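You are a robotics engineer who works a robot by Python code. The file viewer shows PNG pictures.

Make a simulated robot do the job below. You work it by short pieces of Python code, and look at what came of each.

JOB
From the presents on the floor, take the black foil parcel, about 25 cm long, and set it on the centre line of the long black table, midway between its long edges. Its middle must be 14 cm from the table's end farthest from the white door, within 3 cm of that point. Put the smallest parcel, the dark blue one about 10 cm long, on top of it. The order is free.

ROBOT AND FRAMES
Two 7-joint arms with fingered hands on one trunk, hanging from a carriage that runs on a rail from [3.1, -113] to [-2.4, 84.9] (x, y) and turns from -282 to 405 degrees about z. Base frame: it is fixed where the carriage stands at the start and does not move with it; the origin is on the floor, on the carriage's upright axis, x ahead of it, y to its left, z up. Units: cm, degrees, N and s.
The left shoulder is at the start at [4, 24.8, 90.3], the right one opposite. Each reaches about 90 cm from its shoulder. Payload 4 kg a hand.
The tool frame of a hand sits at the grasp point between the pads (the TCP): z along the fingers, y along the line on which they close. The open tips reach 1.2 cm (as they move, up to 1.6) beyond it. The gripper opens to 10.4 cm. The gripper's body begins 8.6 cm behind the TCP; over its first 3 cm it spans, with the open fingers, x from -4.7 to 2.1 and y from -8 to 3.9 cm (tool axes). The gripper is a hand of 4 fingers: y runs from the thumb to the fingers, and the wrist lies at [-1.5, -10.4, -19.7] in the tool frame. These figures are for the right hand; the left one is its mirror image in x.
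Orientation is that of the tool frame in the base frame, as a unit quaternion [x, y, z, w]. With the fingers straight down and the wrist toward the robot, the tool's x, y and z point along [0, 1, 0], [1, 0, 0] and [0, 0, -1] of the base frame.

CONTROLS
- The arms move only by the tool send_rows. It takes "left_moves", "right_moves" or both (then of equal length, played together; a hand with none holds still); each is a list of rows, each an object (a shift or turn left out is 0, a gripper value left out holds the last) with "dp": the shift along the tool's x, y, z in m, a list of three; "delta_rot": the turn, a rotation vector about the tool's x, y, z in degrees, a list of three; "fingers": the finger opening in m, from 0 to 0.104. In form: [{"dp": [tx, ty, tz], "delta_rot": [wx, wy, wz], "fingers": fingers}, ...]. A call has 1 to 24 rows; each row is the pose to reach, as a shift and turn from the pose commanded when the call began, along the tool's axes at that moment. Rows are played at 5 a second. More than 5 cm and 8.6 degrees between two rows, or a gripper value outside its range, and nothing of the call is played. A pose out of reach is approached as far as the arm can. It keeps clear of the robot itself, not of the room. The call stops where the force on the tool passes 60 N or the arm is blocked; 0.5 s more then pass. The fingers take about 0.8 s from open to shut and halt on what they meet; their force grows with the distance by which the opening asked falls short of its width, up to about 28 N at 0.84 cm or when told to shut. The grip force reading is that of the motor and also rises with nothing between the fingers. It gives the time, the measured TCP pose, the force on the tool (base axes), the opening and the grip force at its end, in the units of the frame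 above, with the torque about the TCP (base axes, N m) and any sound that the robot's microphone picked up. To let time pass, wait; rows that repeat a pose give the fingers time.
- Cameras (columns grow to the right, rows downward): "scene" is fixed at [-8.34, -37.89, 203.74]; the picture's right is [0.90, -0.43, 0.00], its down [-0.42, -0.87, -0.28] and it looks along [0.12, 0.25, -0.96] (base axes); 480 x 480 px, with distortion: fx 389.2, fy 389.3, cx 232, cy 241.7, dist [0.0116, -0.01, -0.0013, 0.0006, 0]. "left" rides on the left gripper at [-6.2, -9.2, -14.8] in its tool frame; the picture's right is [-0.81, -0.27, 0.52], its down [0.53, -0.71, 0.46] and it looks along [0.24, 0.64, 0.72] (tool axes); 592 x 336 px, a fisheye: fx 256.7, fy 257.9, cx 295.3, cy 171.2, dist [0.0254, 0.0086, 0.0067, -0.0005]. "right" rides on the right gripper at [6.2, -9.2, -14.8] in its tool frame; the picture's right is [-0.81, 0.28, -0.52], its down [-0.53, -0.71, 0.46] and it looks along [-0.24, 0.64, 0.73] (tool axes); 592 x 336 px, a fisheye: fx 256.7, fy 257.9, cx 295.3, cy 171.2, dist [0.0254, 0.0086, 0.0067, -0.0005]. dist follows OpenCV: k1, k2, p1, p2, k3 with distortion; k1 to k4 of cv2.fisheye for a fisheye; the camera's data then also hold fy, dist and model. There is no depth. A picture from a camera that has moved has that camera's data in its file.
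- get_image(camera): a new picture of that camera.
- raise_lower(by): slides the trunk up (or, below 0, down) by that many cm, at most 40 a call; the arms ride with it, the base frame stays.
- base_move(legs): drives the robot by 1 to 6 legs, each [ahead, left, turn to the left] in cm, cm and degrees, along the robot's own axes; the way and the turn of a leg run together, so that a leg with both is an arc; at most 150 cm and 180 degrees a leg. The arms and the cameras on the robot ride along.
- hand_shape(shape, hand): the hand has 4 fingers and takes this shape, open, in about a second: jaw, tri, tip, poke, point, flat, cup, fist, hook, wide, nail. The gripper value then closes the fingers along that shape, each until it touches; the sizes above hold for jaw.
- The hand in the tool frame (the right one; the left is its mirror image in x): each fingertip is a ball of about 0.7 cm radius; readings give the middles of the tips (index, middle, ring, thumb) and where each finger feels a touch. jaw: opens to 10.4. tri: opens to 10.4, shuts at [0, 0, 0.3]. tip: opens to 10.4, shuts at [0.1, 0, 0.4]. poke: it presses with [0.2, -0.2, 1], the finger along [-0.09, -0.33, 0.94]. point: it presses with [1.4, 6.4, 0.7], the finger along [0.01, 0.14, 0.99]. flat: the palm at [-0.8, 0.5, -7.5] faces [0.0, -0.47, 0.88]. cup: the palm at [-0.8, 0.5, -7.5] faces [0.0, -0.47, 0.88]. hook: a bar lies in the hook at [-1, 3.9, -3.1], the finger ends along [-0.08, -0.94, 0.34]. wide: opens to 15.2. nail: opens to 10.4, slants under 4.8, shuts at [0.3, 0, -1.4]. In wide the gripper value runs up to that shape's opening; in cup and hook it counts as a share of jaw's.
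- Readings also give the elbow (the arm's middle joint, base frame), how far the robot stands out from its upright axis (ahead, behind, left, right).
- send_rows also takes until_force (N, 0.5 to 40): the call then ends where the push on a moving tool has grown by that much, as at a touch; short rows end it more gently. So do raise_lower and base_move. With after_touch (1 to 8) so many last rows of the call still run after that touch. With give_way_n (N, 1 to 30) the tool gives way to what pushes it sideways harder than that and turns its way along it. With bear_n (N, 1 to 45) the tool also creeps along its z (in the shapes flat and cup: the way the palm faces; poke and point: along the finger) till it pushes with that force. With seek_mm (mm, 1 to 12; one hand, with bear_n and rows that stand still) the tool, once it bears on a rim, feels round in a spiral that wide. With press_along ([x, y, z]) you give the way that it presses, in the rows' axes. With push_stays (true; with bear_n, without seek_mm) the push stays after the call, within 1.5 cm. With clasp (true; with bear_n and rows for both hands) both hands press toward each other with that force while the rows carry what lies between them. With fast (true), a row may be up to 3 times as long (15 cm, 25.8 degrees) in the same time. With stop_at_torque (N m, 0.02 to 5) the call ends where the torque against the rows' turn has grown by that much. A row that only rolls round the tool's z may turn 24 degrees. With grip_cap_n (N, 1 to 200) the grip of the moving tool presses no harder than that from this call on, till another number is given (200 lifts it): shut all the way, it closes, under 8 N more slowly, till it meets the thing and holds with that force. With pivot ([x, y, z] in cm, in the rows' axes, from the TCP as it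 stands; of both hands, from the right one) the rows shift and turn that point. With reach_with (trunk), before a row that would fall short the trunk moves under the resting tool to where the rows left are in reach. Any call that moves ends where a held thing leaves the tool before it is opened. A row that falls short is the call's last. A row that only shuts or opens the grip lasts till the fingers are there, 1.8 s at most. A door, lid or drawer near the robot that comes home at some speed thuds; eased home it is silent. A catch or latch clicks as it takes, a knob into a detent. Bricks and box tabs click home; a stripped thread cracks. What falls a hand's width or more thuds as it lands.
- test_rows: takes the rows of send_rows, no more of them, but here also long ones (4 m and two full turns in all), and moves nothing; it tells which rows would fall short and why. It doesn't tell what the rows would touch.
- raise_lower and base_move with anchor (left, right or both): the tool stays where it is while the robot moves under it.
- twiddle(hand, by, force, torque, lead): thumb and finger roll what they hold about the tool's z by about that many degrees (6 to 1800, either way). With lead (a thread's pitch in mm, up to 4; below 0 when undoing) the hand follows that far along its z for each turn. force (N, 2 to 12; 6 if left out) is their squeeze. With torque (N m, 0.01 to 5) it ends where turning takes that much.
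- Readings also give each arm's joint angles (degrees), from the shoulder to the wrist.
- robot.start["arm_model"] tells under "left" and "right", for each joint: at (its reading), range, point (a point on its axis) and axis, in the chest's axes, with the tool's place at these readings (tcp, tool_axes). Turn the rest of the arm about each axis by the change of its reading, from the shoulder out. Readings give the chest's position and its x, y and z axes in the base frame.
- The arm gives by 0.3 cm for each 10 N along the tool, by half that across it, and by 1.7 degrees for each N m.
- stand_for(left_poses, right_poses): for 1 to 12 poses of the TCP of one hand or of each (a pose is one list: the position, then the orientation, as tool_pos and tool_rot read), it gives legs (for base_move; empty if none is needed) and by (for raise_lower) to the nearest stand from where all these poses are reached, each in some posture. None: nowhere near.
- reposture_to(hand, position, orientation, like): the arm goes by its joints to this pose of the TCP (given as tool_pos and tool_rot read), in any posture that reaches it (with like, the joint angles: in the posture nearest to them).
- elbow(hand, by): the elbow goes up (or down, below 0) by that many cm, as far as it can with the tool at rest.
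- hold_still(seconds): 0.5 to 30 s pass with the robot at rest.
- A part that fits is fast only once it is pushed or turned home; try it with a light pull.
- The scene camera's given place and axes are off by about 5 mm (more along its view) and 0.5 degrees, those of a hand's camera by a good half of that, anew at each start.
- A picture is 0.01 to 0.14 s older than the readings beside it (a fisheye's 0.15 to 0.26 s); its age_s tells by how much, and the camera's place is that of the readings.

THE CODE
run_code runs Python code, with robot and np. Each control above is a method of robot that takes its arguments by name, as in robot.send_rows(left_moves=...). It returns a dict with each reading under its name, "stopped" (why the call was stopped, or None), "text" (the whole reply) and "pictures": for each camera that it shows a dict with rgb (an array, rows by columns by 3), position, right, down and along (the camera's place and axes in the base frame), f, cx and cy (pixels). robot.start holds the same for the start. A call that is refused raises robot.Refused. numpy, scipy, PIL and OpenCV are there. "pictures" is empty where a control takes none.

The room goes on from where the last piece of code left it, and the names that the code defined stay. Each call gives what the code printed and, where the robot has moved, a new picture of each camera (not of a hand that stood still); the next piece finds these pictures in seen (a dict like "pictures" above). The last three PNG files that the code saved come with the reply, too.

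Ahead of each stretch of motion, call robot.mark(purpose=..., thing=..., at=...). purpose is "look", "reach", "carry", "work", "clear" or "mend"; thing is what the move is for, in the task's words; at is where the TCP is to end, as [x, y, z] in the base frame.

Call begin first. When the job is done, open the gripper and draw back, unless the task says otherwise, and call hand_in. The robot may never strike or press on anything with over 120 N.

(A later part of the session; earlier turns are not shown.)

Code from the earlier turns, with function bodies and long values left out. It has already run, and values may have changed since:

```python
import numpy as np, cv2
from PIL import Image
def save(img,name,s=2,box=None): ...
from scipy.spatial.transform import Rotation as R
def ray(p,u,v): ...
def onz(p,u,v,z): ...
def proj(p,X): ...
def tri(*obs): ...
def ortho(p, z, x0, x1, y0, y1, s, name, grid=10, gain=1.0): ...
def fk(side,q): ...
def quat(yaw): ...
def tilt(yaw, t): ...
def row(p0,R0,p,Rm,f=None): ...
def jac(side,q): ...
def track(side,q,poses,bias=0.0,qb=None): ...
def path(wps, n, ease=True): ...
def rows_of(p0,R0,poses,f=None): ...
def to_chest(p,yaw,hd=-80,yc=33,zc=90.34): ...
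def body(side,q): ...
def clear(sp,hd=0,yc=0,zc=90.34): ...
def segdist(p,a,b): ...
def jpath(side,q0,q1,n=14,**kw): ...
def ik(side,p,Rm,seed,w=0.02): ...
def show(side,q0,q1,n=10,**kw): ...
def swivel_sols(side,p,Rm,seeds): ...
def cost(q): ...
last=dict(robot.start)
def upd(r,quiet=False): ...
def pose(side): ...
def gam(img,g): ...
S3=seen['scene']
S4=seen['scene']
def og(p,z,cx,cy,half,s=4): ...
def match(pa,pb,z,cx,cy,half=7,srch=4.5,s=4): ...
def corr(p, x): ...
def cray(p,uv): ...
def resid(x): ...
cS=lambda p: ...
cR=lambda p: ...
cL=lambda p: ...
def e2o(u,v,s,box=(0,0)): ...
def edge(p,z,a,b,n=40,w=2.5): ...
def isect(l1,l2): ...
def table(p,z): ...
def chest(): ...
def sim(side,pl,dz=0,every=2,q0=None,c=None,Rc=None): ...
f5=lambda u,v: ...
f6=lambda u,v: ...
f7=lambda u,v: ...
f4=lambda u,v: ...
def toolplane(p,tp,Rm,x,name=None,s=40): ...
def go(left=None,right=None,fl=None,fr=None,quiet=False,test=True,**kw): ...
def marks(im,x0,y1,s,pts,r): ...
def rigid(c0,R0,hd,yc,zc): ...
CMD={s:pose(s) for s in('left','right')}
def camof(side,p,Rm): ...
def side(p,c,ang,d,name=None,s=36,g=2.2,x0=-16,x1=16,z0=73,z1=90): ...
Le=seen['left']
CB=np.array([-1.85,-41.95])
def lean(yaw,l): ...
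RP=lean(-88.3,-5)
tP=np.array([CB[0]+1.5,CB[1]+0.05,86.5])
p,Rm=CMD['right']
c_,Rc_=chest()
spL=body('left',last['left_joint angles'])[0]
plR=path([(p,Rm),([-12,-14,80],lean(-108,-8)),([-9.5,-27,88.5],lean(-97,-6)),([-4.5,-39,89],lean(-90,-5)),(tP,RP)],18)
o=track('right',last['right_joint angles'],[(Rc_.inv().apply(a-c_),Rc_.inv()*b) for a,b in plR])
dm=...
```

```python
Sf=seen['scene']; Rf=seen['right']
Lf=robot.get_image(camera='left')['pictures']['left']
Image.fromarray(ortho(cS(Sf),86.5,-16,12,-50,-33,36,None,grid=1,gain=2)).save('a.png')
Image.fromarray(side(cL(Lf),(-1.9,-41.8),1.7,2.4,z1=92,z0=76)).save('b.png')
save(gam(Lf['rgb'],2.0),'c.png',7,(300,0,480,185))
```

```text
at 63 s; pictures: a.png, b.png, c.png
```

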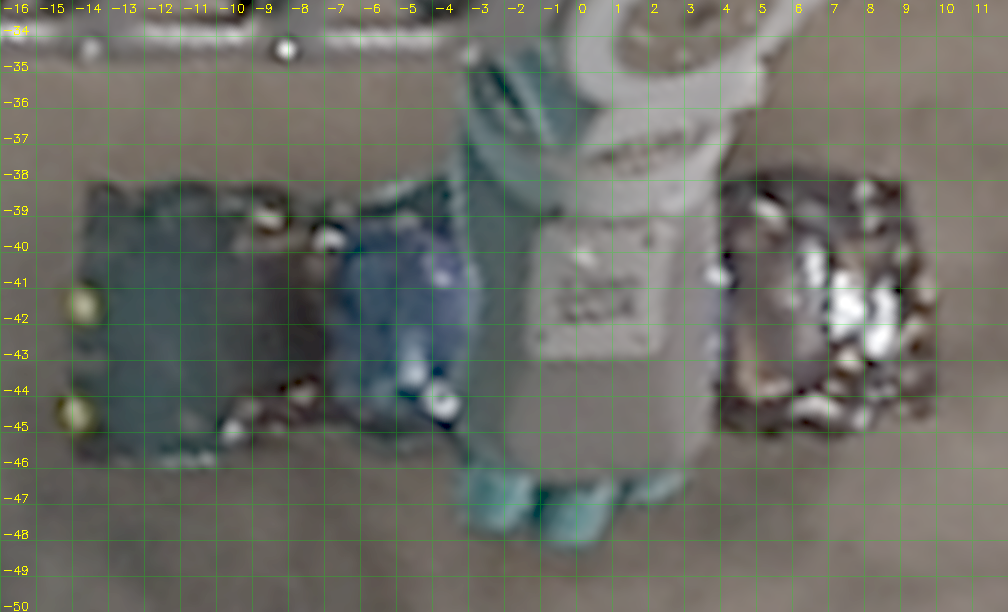

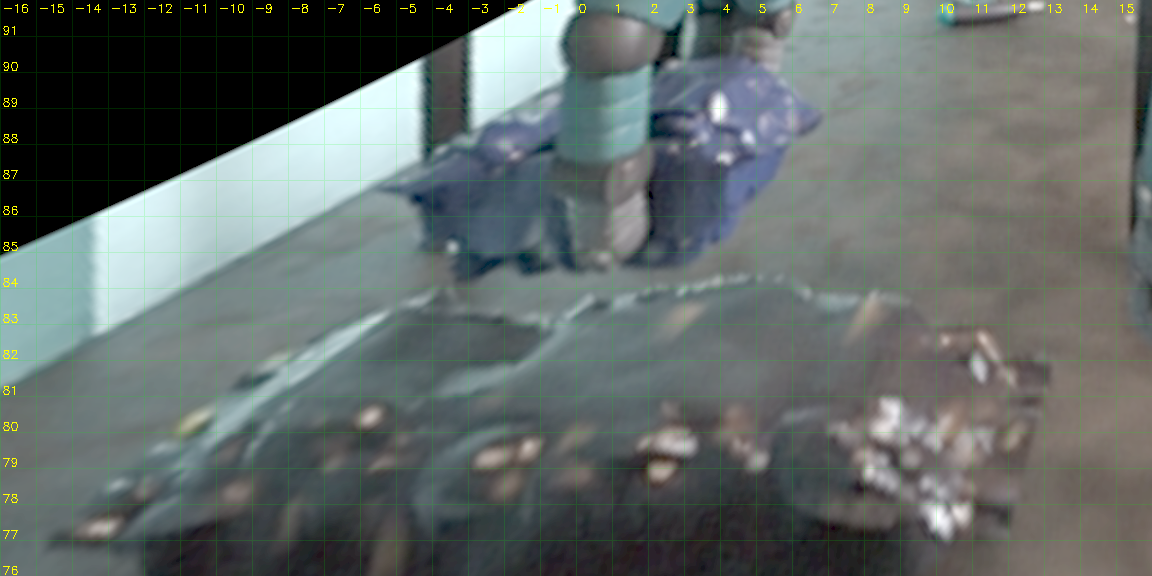

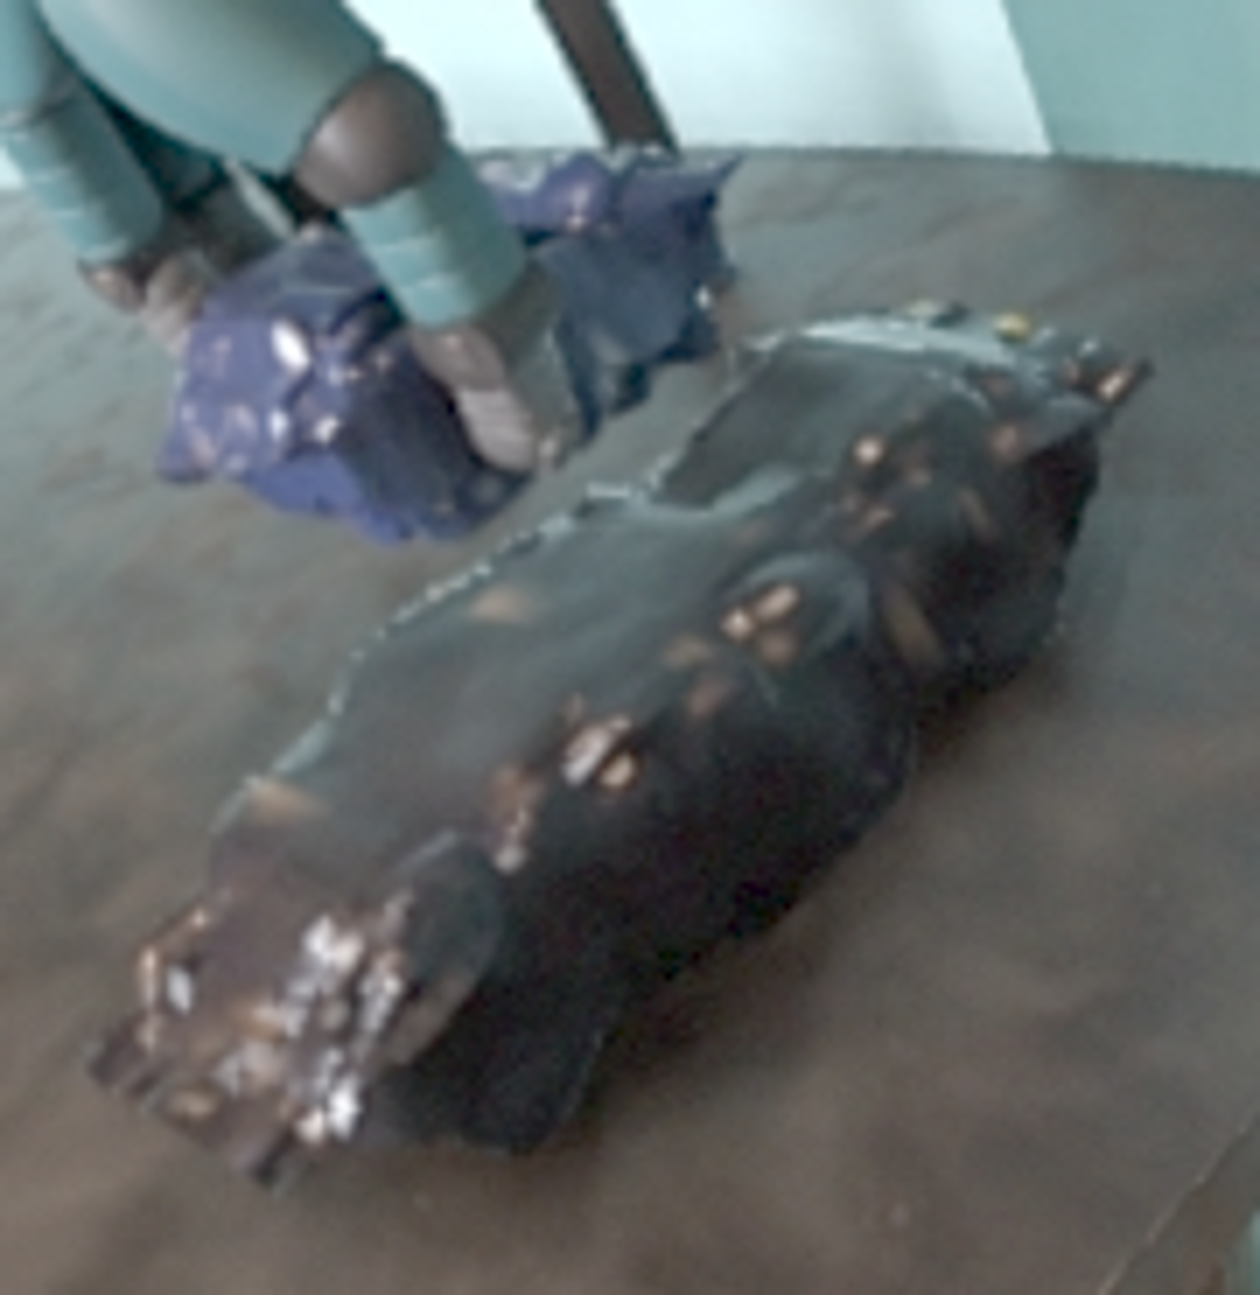

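```python
xy=tP[:2]+[-0.05,0.08]
robot.mark(purpose='carry',thing='dark blue parcel',at=[xy[0],xy[1],82.7])
pl=[(np.r_[xy,z],RP) for z in [86,85.5,85,84.5,84]+list(np.arange(83.7,81.3,-0.25))]
r=go(right=pl,until_force=2.5)
Lg=robot.get_image(camera='left')['pictures']['left']
save(gam(Lg['rgb'],2.0),'c.png',7,(300,0,480,185))
```

```text
t: 66.2
left_tool_pos: [16.08, -28.98, 85.96]
left_tool_rot: [0.988, -0.117, -0.012, 0.103]
left_contact_force: [-0.4, -0.3, 0.1]
left_moment: [0.03, 0.0, -0.04]
left_width: 10.11
left_grasp_force: 0.0
left_shape: jaw
left_fingertips: [[-0.77, 5.74, 0.28], [1.11, 5.89, 0.37], [2.73, 6.0, -0.07], [0.0, -5.88, 0.24]]
left_joint angles: [38.5, 48.8, -79.6, 121.4, 3.2, -53.6, 64.4]
left_elbow: [49.85, 3.34, 109.98]
right_tool_pos: [-0.46, -42.06, 82.67]
right_tool_rot: [0.999, 0.012, -0.044, 0.002]
right_contact_force: [0.1, -0.5, 0.5]
right_moment: [-0.03, 0.06, 0.03]
right_width: 4.43
right_grasp_force: 9.8
right_shape: jaw
right_fingertips: [[0.55, 2.78, 0.4], [-1.19, 2.9, 0.36], [-2.69, 2.89, 0.05], [0.08, -3.09, 0.29]]
right_touch: [[0.58, 2.33, 0.34], [-1.22, 2.33, 0.46], [-2.7, 2.27, -0.07], [0.09, -2.64, 0.31]]
right_joint angles: [86.8, 23.4, -127.4, 97.3, -142.0, 63.6, -69.7]
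right_elbow: [-27.73, -28.11, 124.01]
right joints allow a turn about the tool's z of: [290.0, -60.0]
trunk travel left (down, up): [-40.1, 36.2]
robot x, y, heading: [-0.65, 12.83, -78.2]
stands out: [59.8, 9.4, 54.3, 43.3]
chest position: [-0.34, 12.59, 127.94]
chest axes: [[0.2041, -0.979, 0.0001], [0.979, 0.2041, 0.0], [0.0, 0.0001, 1.0]]
stopped in row 12 (right hand): the force on the tool changed by as much as was asked; the commanded pose now lies on the row's line, as far along as the tool got
at 66 s; pictures: scene, right, c.png
```

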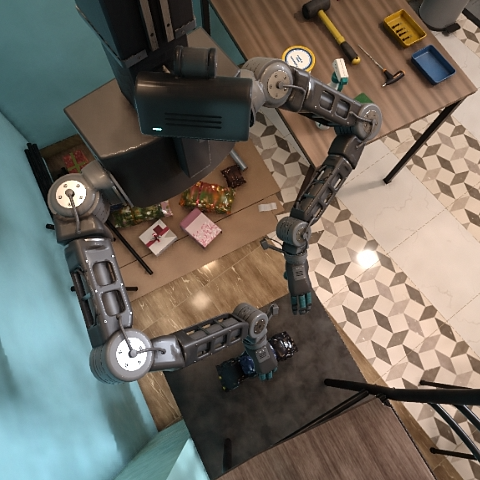

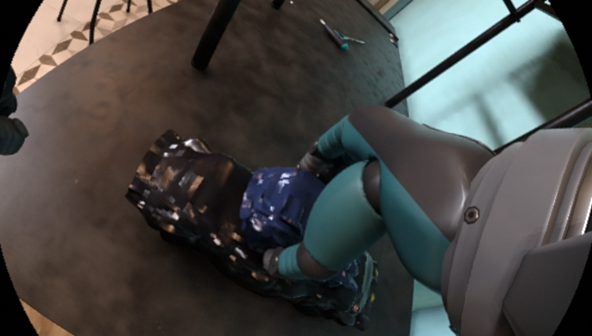

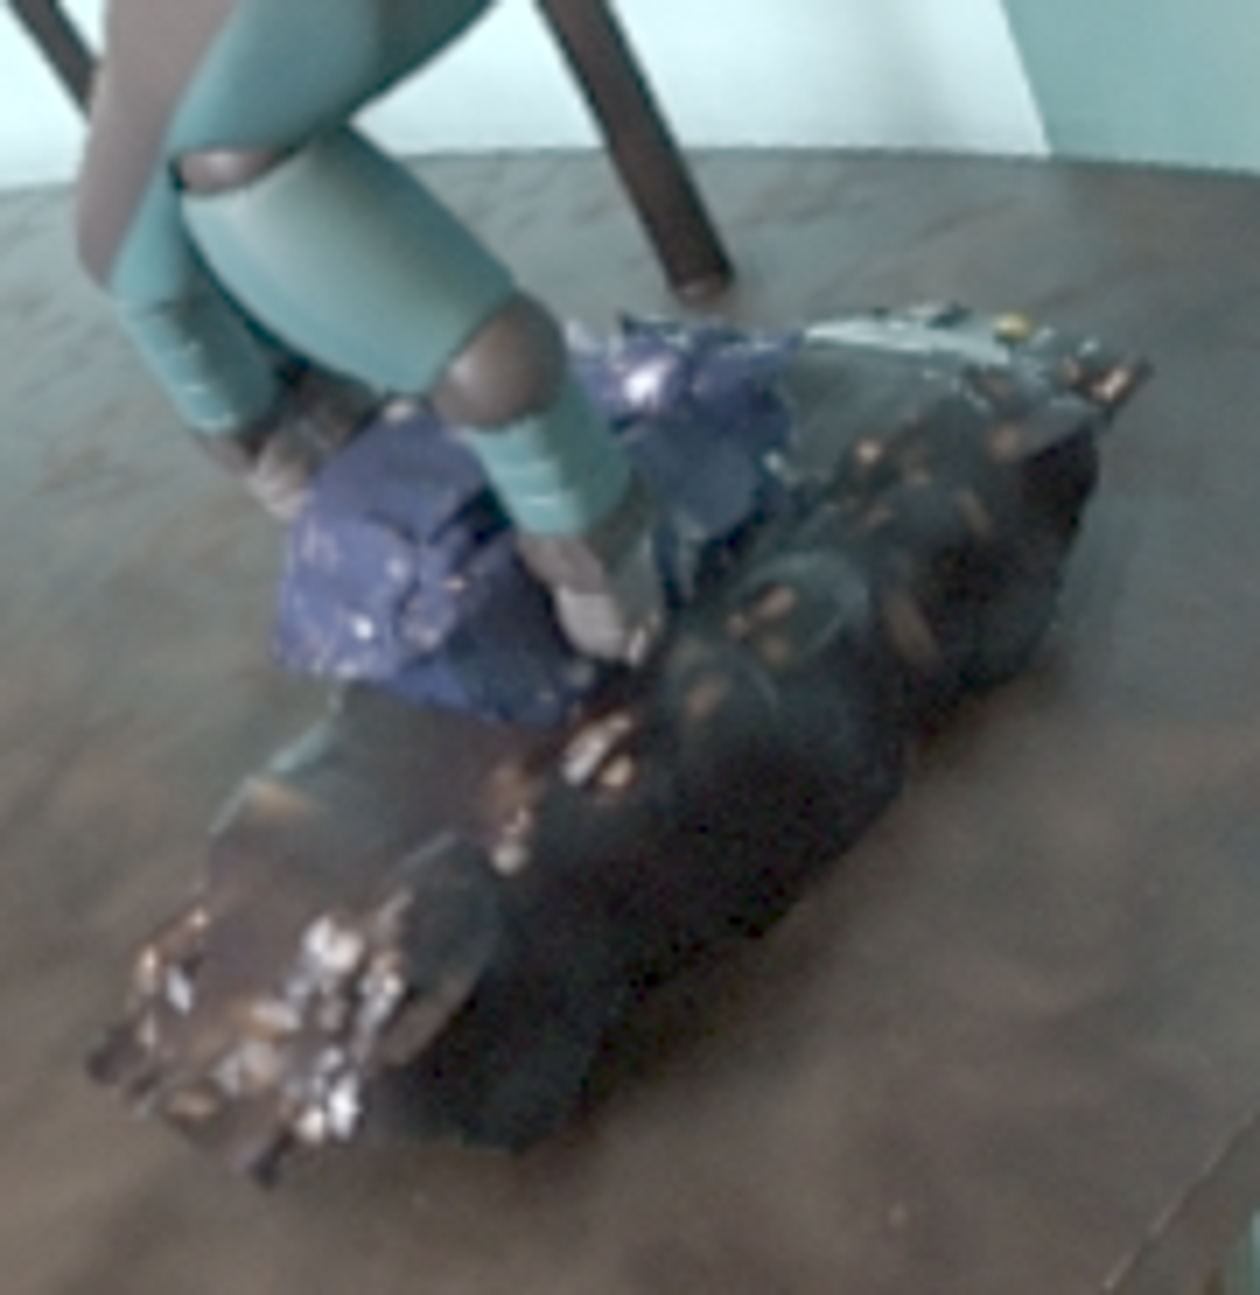

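```python
robot.mark(purpose='clear',thing='dark blue parcel',at=[-12,-30,94])
p,Rm=CMD['right']
r=go(right=[(p,Rm)]*4,fr=[0.05,0.058,0.068,0.078],test=False)
Lh=robot.get_image(camera='left')['pictures']['left']
save(gam(Lh['rgb'],2.0),'c.png',7,(300,0,480,185))
```

```text
t: 68.2
left_tool_pos: [16.08, -28.98, 85.97]
left_tool_rot: [0.988, -0.117, -0.012, 0.103]
left_contact_force: [0.6, 1.1, 0.3]
left_mean force: [-0.07, -0.08, -0.16]
left_moment: [-0.03, -0.02, -0.02]
left_width: 10.11
left_grasp_force: 0.0
left_shape: jaw
left_fingertips: [[-0.77, 5.74, 0.28], [1.11, 5.89, 0.37], [2.73, 6.0, -0.07], [0.0, -5.88, 0.24]]
left_joint angles: [38.5, 48.8, -79.6, 121.4, 3.2, -53.6, 64.4]
left_elbow: [49.85, 3.34, 109.98]
right_tool_pos: [-0.47, -42.04, 82.66]
right_tool_rot: [0.999, 0.012, -0.043, 0.002]
right_contact_force: [0.0, -0.2, 0.1]
right_mean force: [-0.15, 0.07, 0.23]
right_moment: [0.0, -0.02, 0.04]
right_width: 7.88
right_grasp_force: 0.1
right_shape: jaw
right_fingertips: [[0.6, 4.61, 0.4], [-1.11, 4.62, 0.48], [-2.65, 4.64, 0.03], [0.08, -4.65, 0.29]]
right_joint angles: [86.8, 23.4, -127.4, 97.3, -142.1, 63.6, -69.7]
right_elbow: [-27.73, -28.11, 124.01]
right joints allow a turn about the tool's z of: [290.0, -60.0]
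trunk travel left (down, up): [-40.1, 36.2]
robot x, y, heading: [-0.65, 12.83, -78.2]
stands out: [60.7, 9.4, 54.3, 43.3]
chest position: [-0.35, 12.6, 127.94]
chest axes: [[0.2041, -0.979, 0.0], [0.979, 0.2041, 0.0], [0.0, 0.0, 1.0]]
at 68 s; pictures: scene, right, c.png
```

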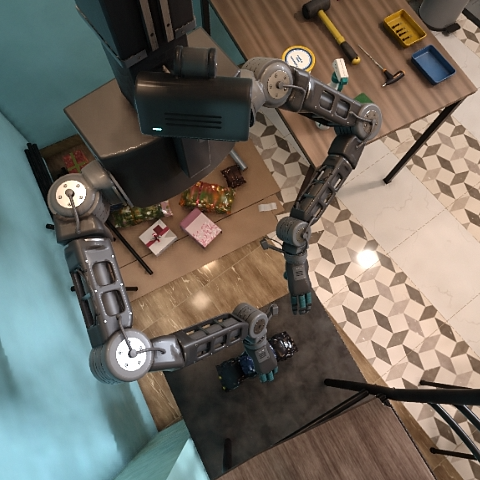

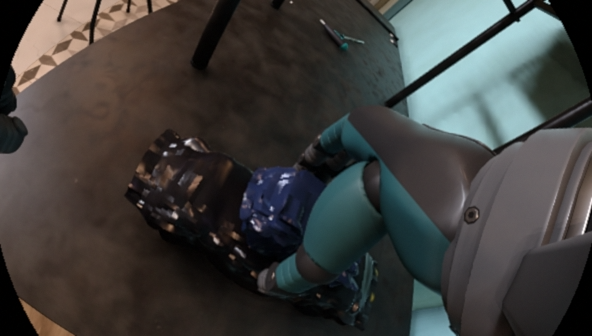

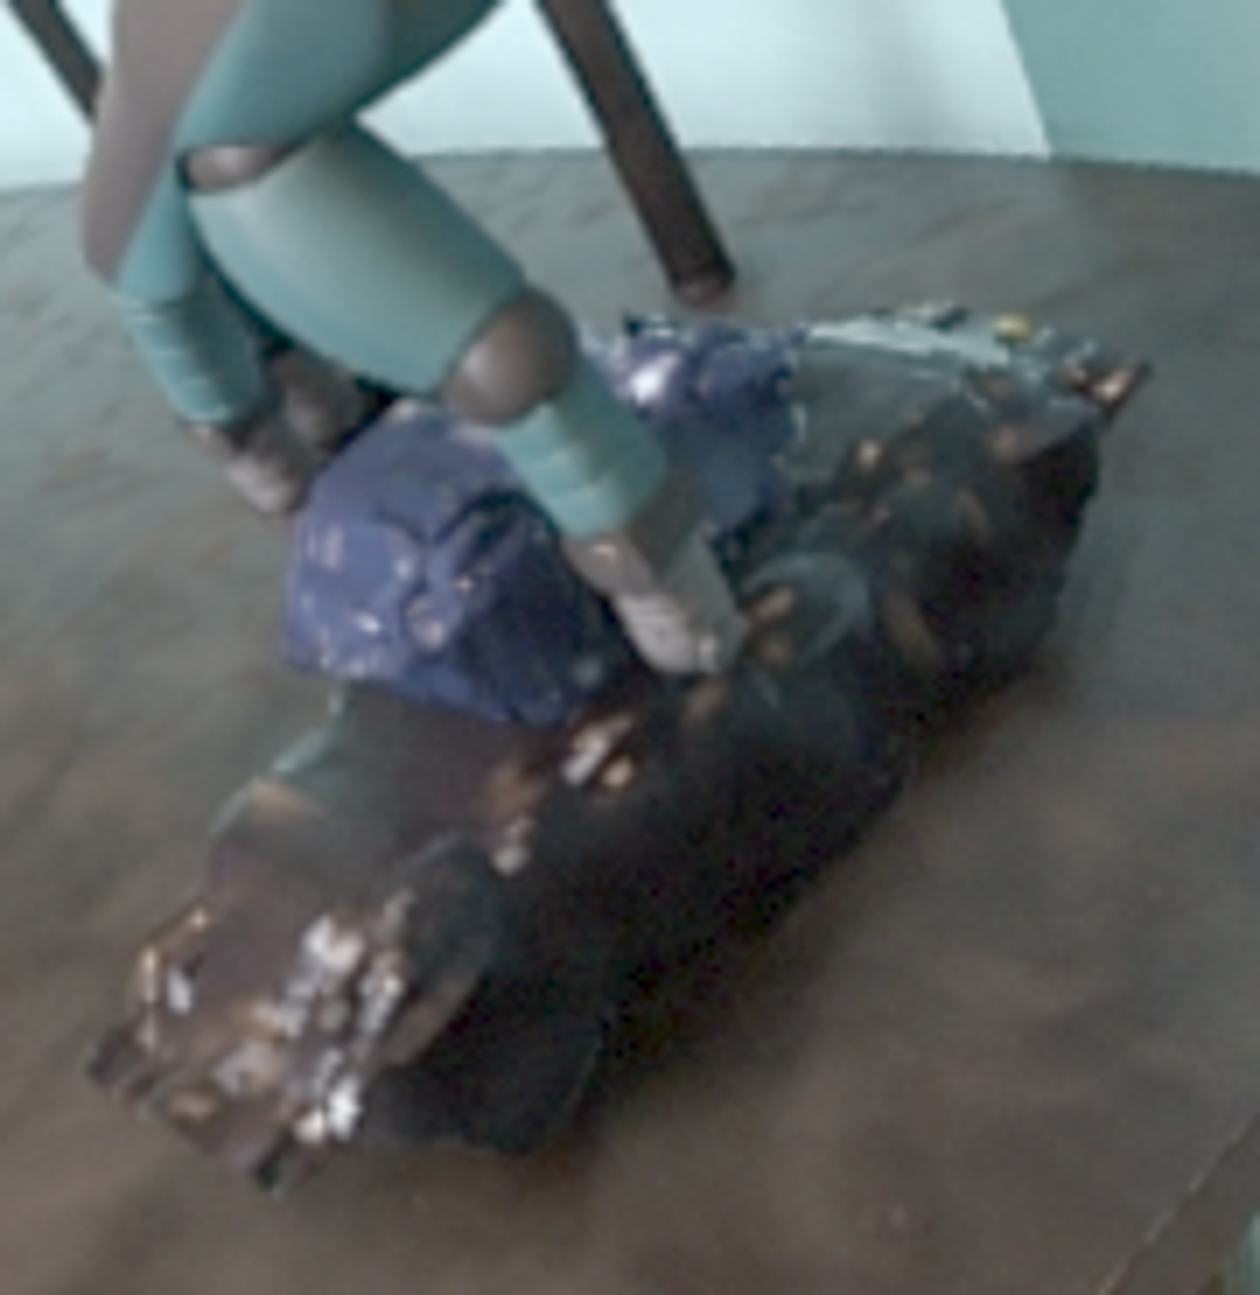

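```python
p,Rm=CMD['right']; pl_,Rl_=CMD['left']
plR=path([(p,Rm),(p+[0.3,0,7],Rm),([-2,-34,94],lean(-90,-5)),([-4,-25,96],lean(-92,-5))],11)
plL=path([(pl_,Rl_),(pl_+[6,0,11],Rl_)],11)
sim('right',plR,0,3); sim('left',plL,0,5)
robot.mark(purpose='clear',thing='dark blue parcel',at=[-4,-25,96])
r=go(left=plL,right=plR,fr=list(np.linspace(0.084,0.104,5))+[0.104]*6)
```

```text
[ -0.2 -42.1  87.2] [  92.   25. -126.  102. -138.   66.  -72.] [-29. -29. 127.] 0.0 5.4 chair
    [ -1.  -38.6  92.5] [  98.   29. -124.  114. -135.   73.  -70.] [-31. -28. 130.] 0.0 8.9 chair
    [ -2.8 -30.4  95.1] [ 100.   32. -124.  130. -135.   83.  -61.] [-33. -28. 131.] 0.0 16.3 wall
    [ -4. -25.  96.] [ 100.   31. -123.  138. -134.   90.  -54.] [-32. -28. 131.] 0.0 16.7 wall
    [ 16.3 -29.   86.6] [ 39.  50. -79. 122.   4. -53.  64.] [ 50.   4. 110.] 0.0 5.7 bottle
    [ 19.5 -29.   92.3] [ 44.  57. -77. 129.  14. -54.  60.] [ 53.   5. 114.] 0.0 5.9 bottle
    [ 22. -29.  97.] [ 49.  63. -74. 134.  24. -54.  57.] [ 55.   6. 117.] 0.0 6.9 bottle
t: 70.8
left_tool_pos: [22.03, -28.98, 96.96]
left_tool_rot: [0.988, -0.117, -0.012, 0.103]
left_contact_force: [-0.1, -0.2, -0.4]
left_moment: [-0.01, 0.02, 0.01]
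left_width: 10.11
left_grasp_force: 0.0
left_shape: jaw
left_fingertips: [[-0.77, 5.74, 0.28], [1.11, 5.89, 0.37], [2.73, 6.0, -0.07], [0.0, -5.88, 0.24]]
left_joint angles: [48.4, 63.1, -73.3, 133.6, 23.3, -54.5, 57.0]
left_elbow: [54.7, 6.1, 117.25]
right_tool_pos: [-3.96, -24.84, 95.95]
right_tool_rot: [0.999, -0.015, -0.041, -0.002]
right_contact_force: [0.4, -0.2, -0.2]
right_moment: [0.0, 0.03, -0.04]
right_width: 10.29
right_grasp_force: 0.1
right_shape: jaw
right_fingertips: [[0.6, 5.61, 0.38], [-1.13, 5.96, 0.39], [-2.73, 5.97, 0.01], [0.02, -6.03, 0.25]]
right_joint angles: [100.0, 31.4, -123.4, 138.3, -134.5, 89.8, -53.8]
right_elbow: [-32.19, -27.34, 131.28]
left joints allow a turn about the tool's z of: [230.0, -70.0]
right joints allow a turn about the tool's z of: [270.0, -70.0]
trunk travel left (down, up): [-40.1, 36.2]
robot x, y, heading: [-0.65, 12.83, -78.2]
stands out: [52.7, 9.4, 59.4, 47.2]
chest position: [-0.28, 12.76, 128.11]
chest axes: [[0.2041, -0.979, 0.0], [0.979, 0.2041, -0.0001], [0.0001, 0.0, 1.0]]
at 71 s; pictures: scene, right, left
```

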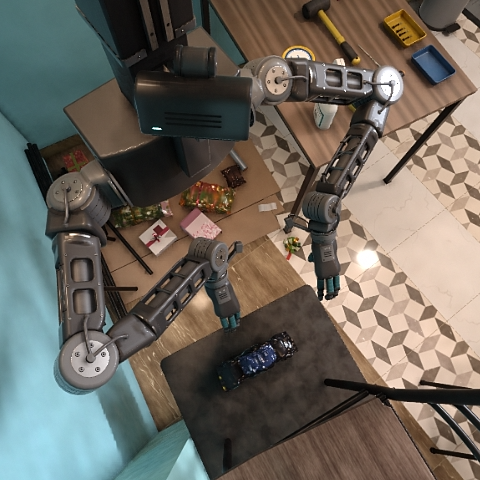

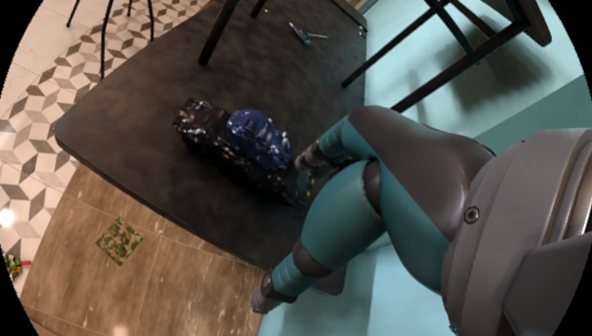

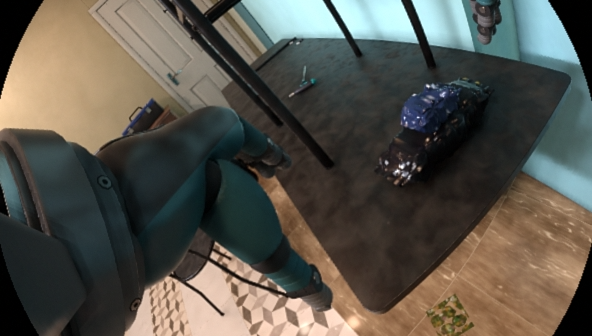

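```python
Sz=seen['scene']
c1_,c2_,tg,ang,_=table(cS(S4),75.0)
im=ortho(cS(Sz),79.2,-20,16,-52,-30,28,None,grid=1,gain=2); Image.fromarray(marks(im,-20,-30,28,[tg],3)).save('a.png'); print(tg)
a=np.hstack([cv2.resize(gam(k['rgb'],1.3),None,fx=1.6,fy=1.6,interpolation=cv2.INTER_CUBIC) for k in (S3,Sz)]); Image.fromarray(a).save('b.png')
save(gam(seen['left']['rgb'],2.0),'c.png',6,(350,50,520,200))
```

```text
[ -1.55072449 -42.03521959]
at 71 s; pictures: a.png, b.png, c.png
```

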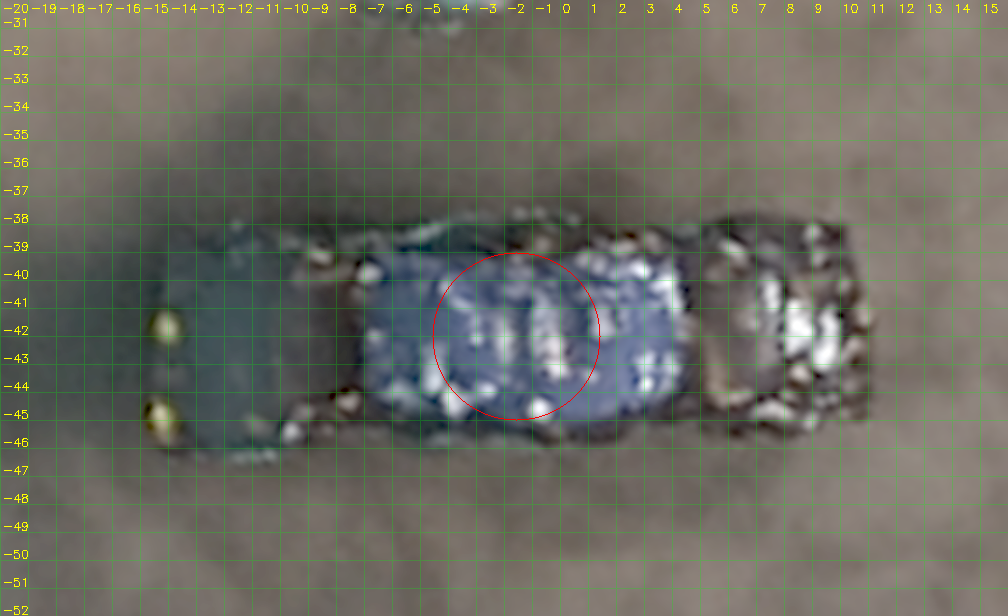

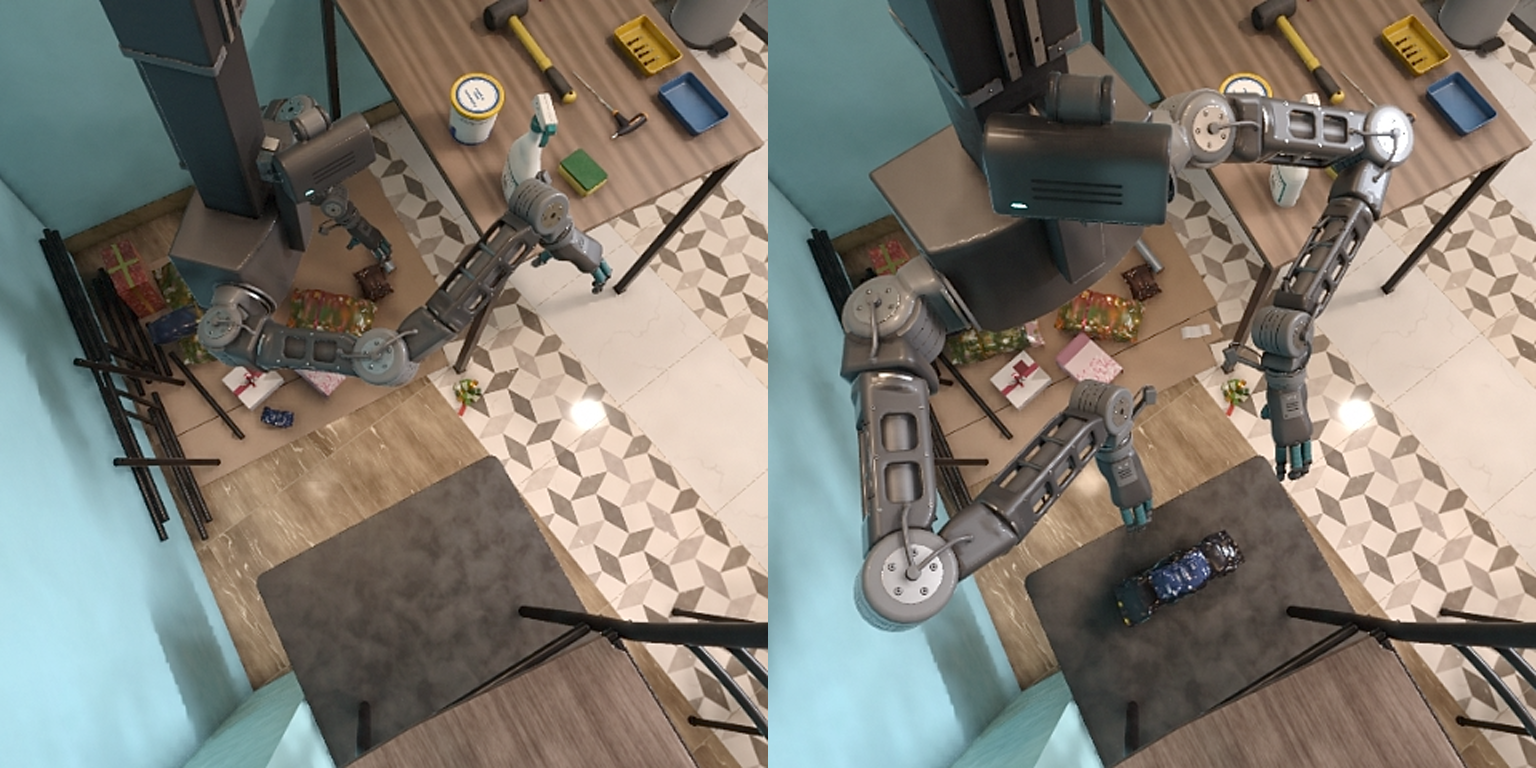

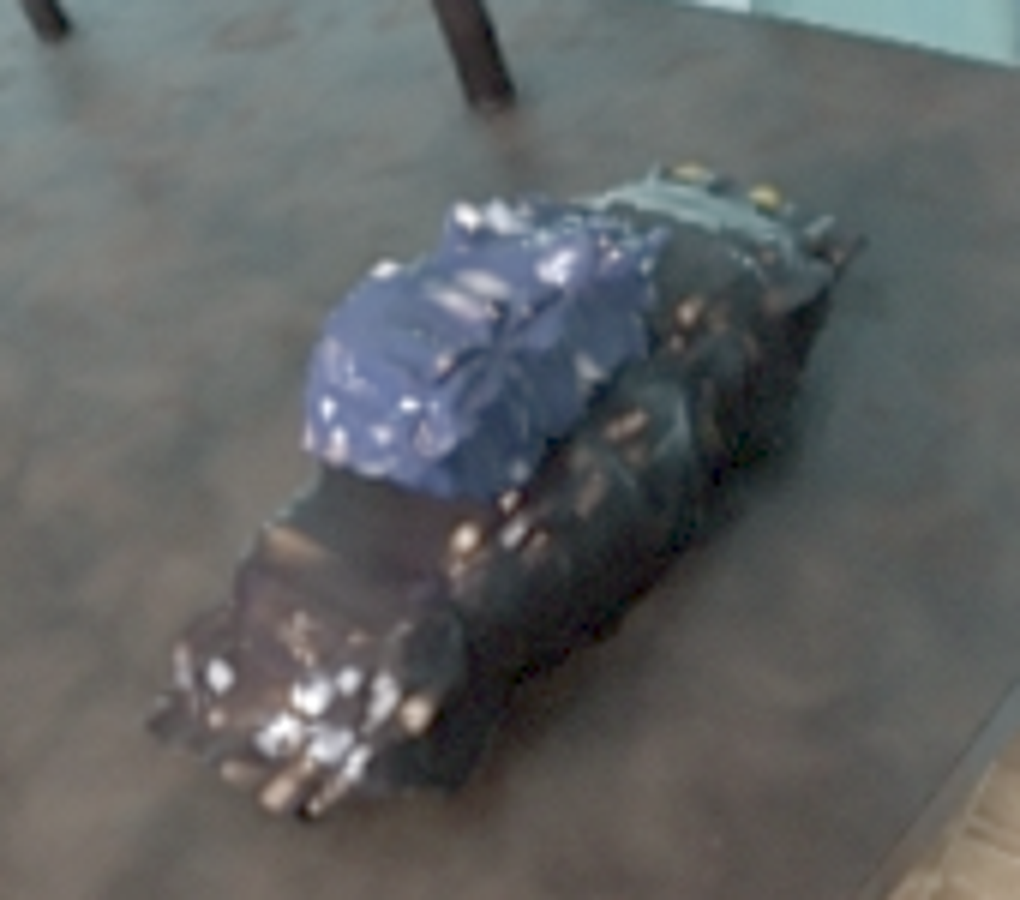

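Request:
hand_in()

```text
Handed in.
```

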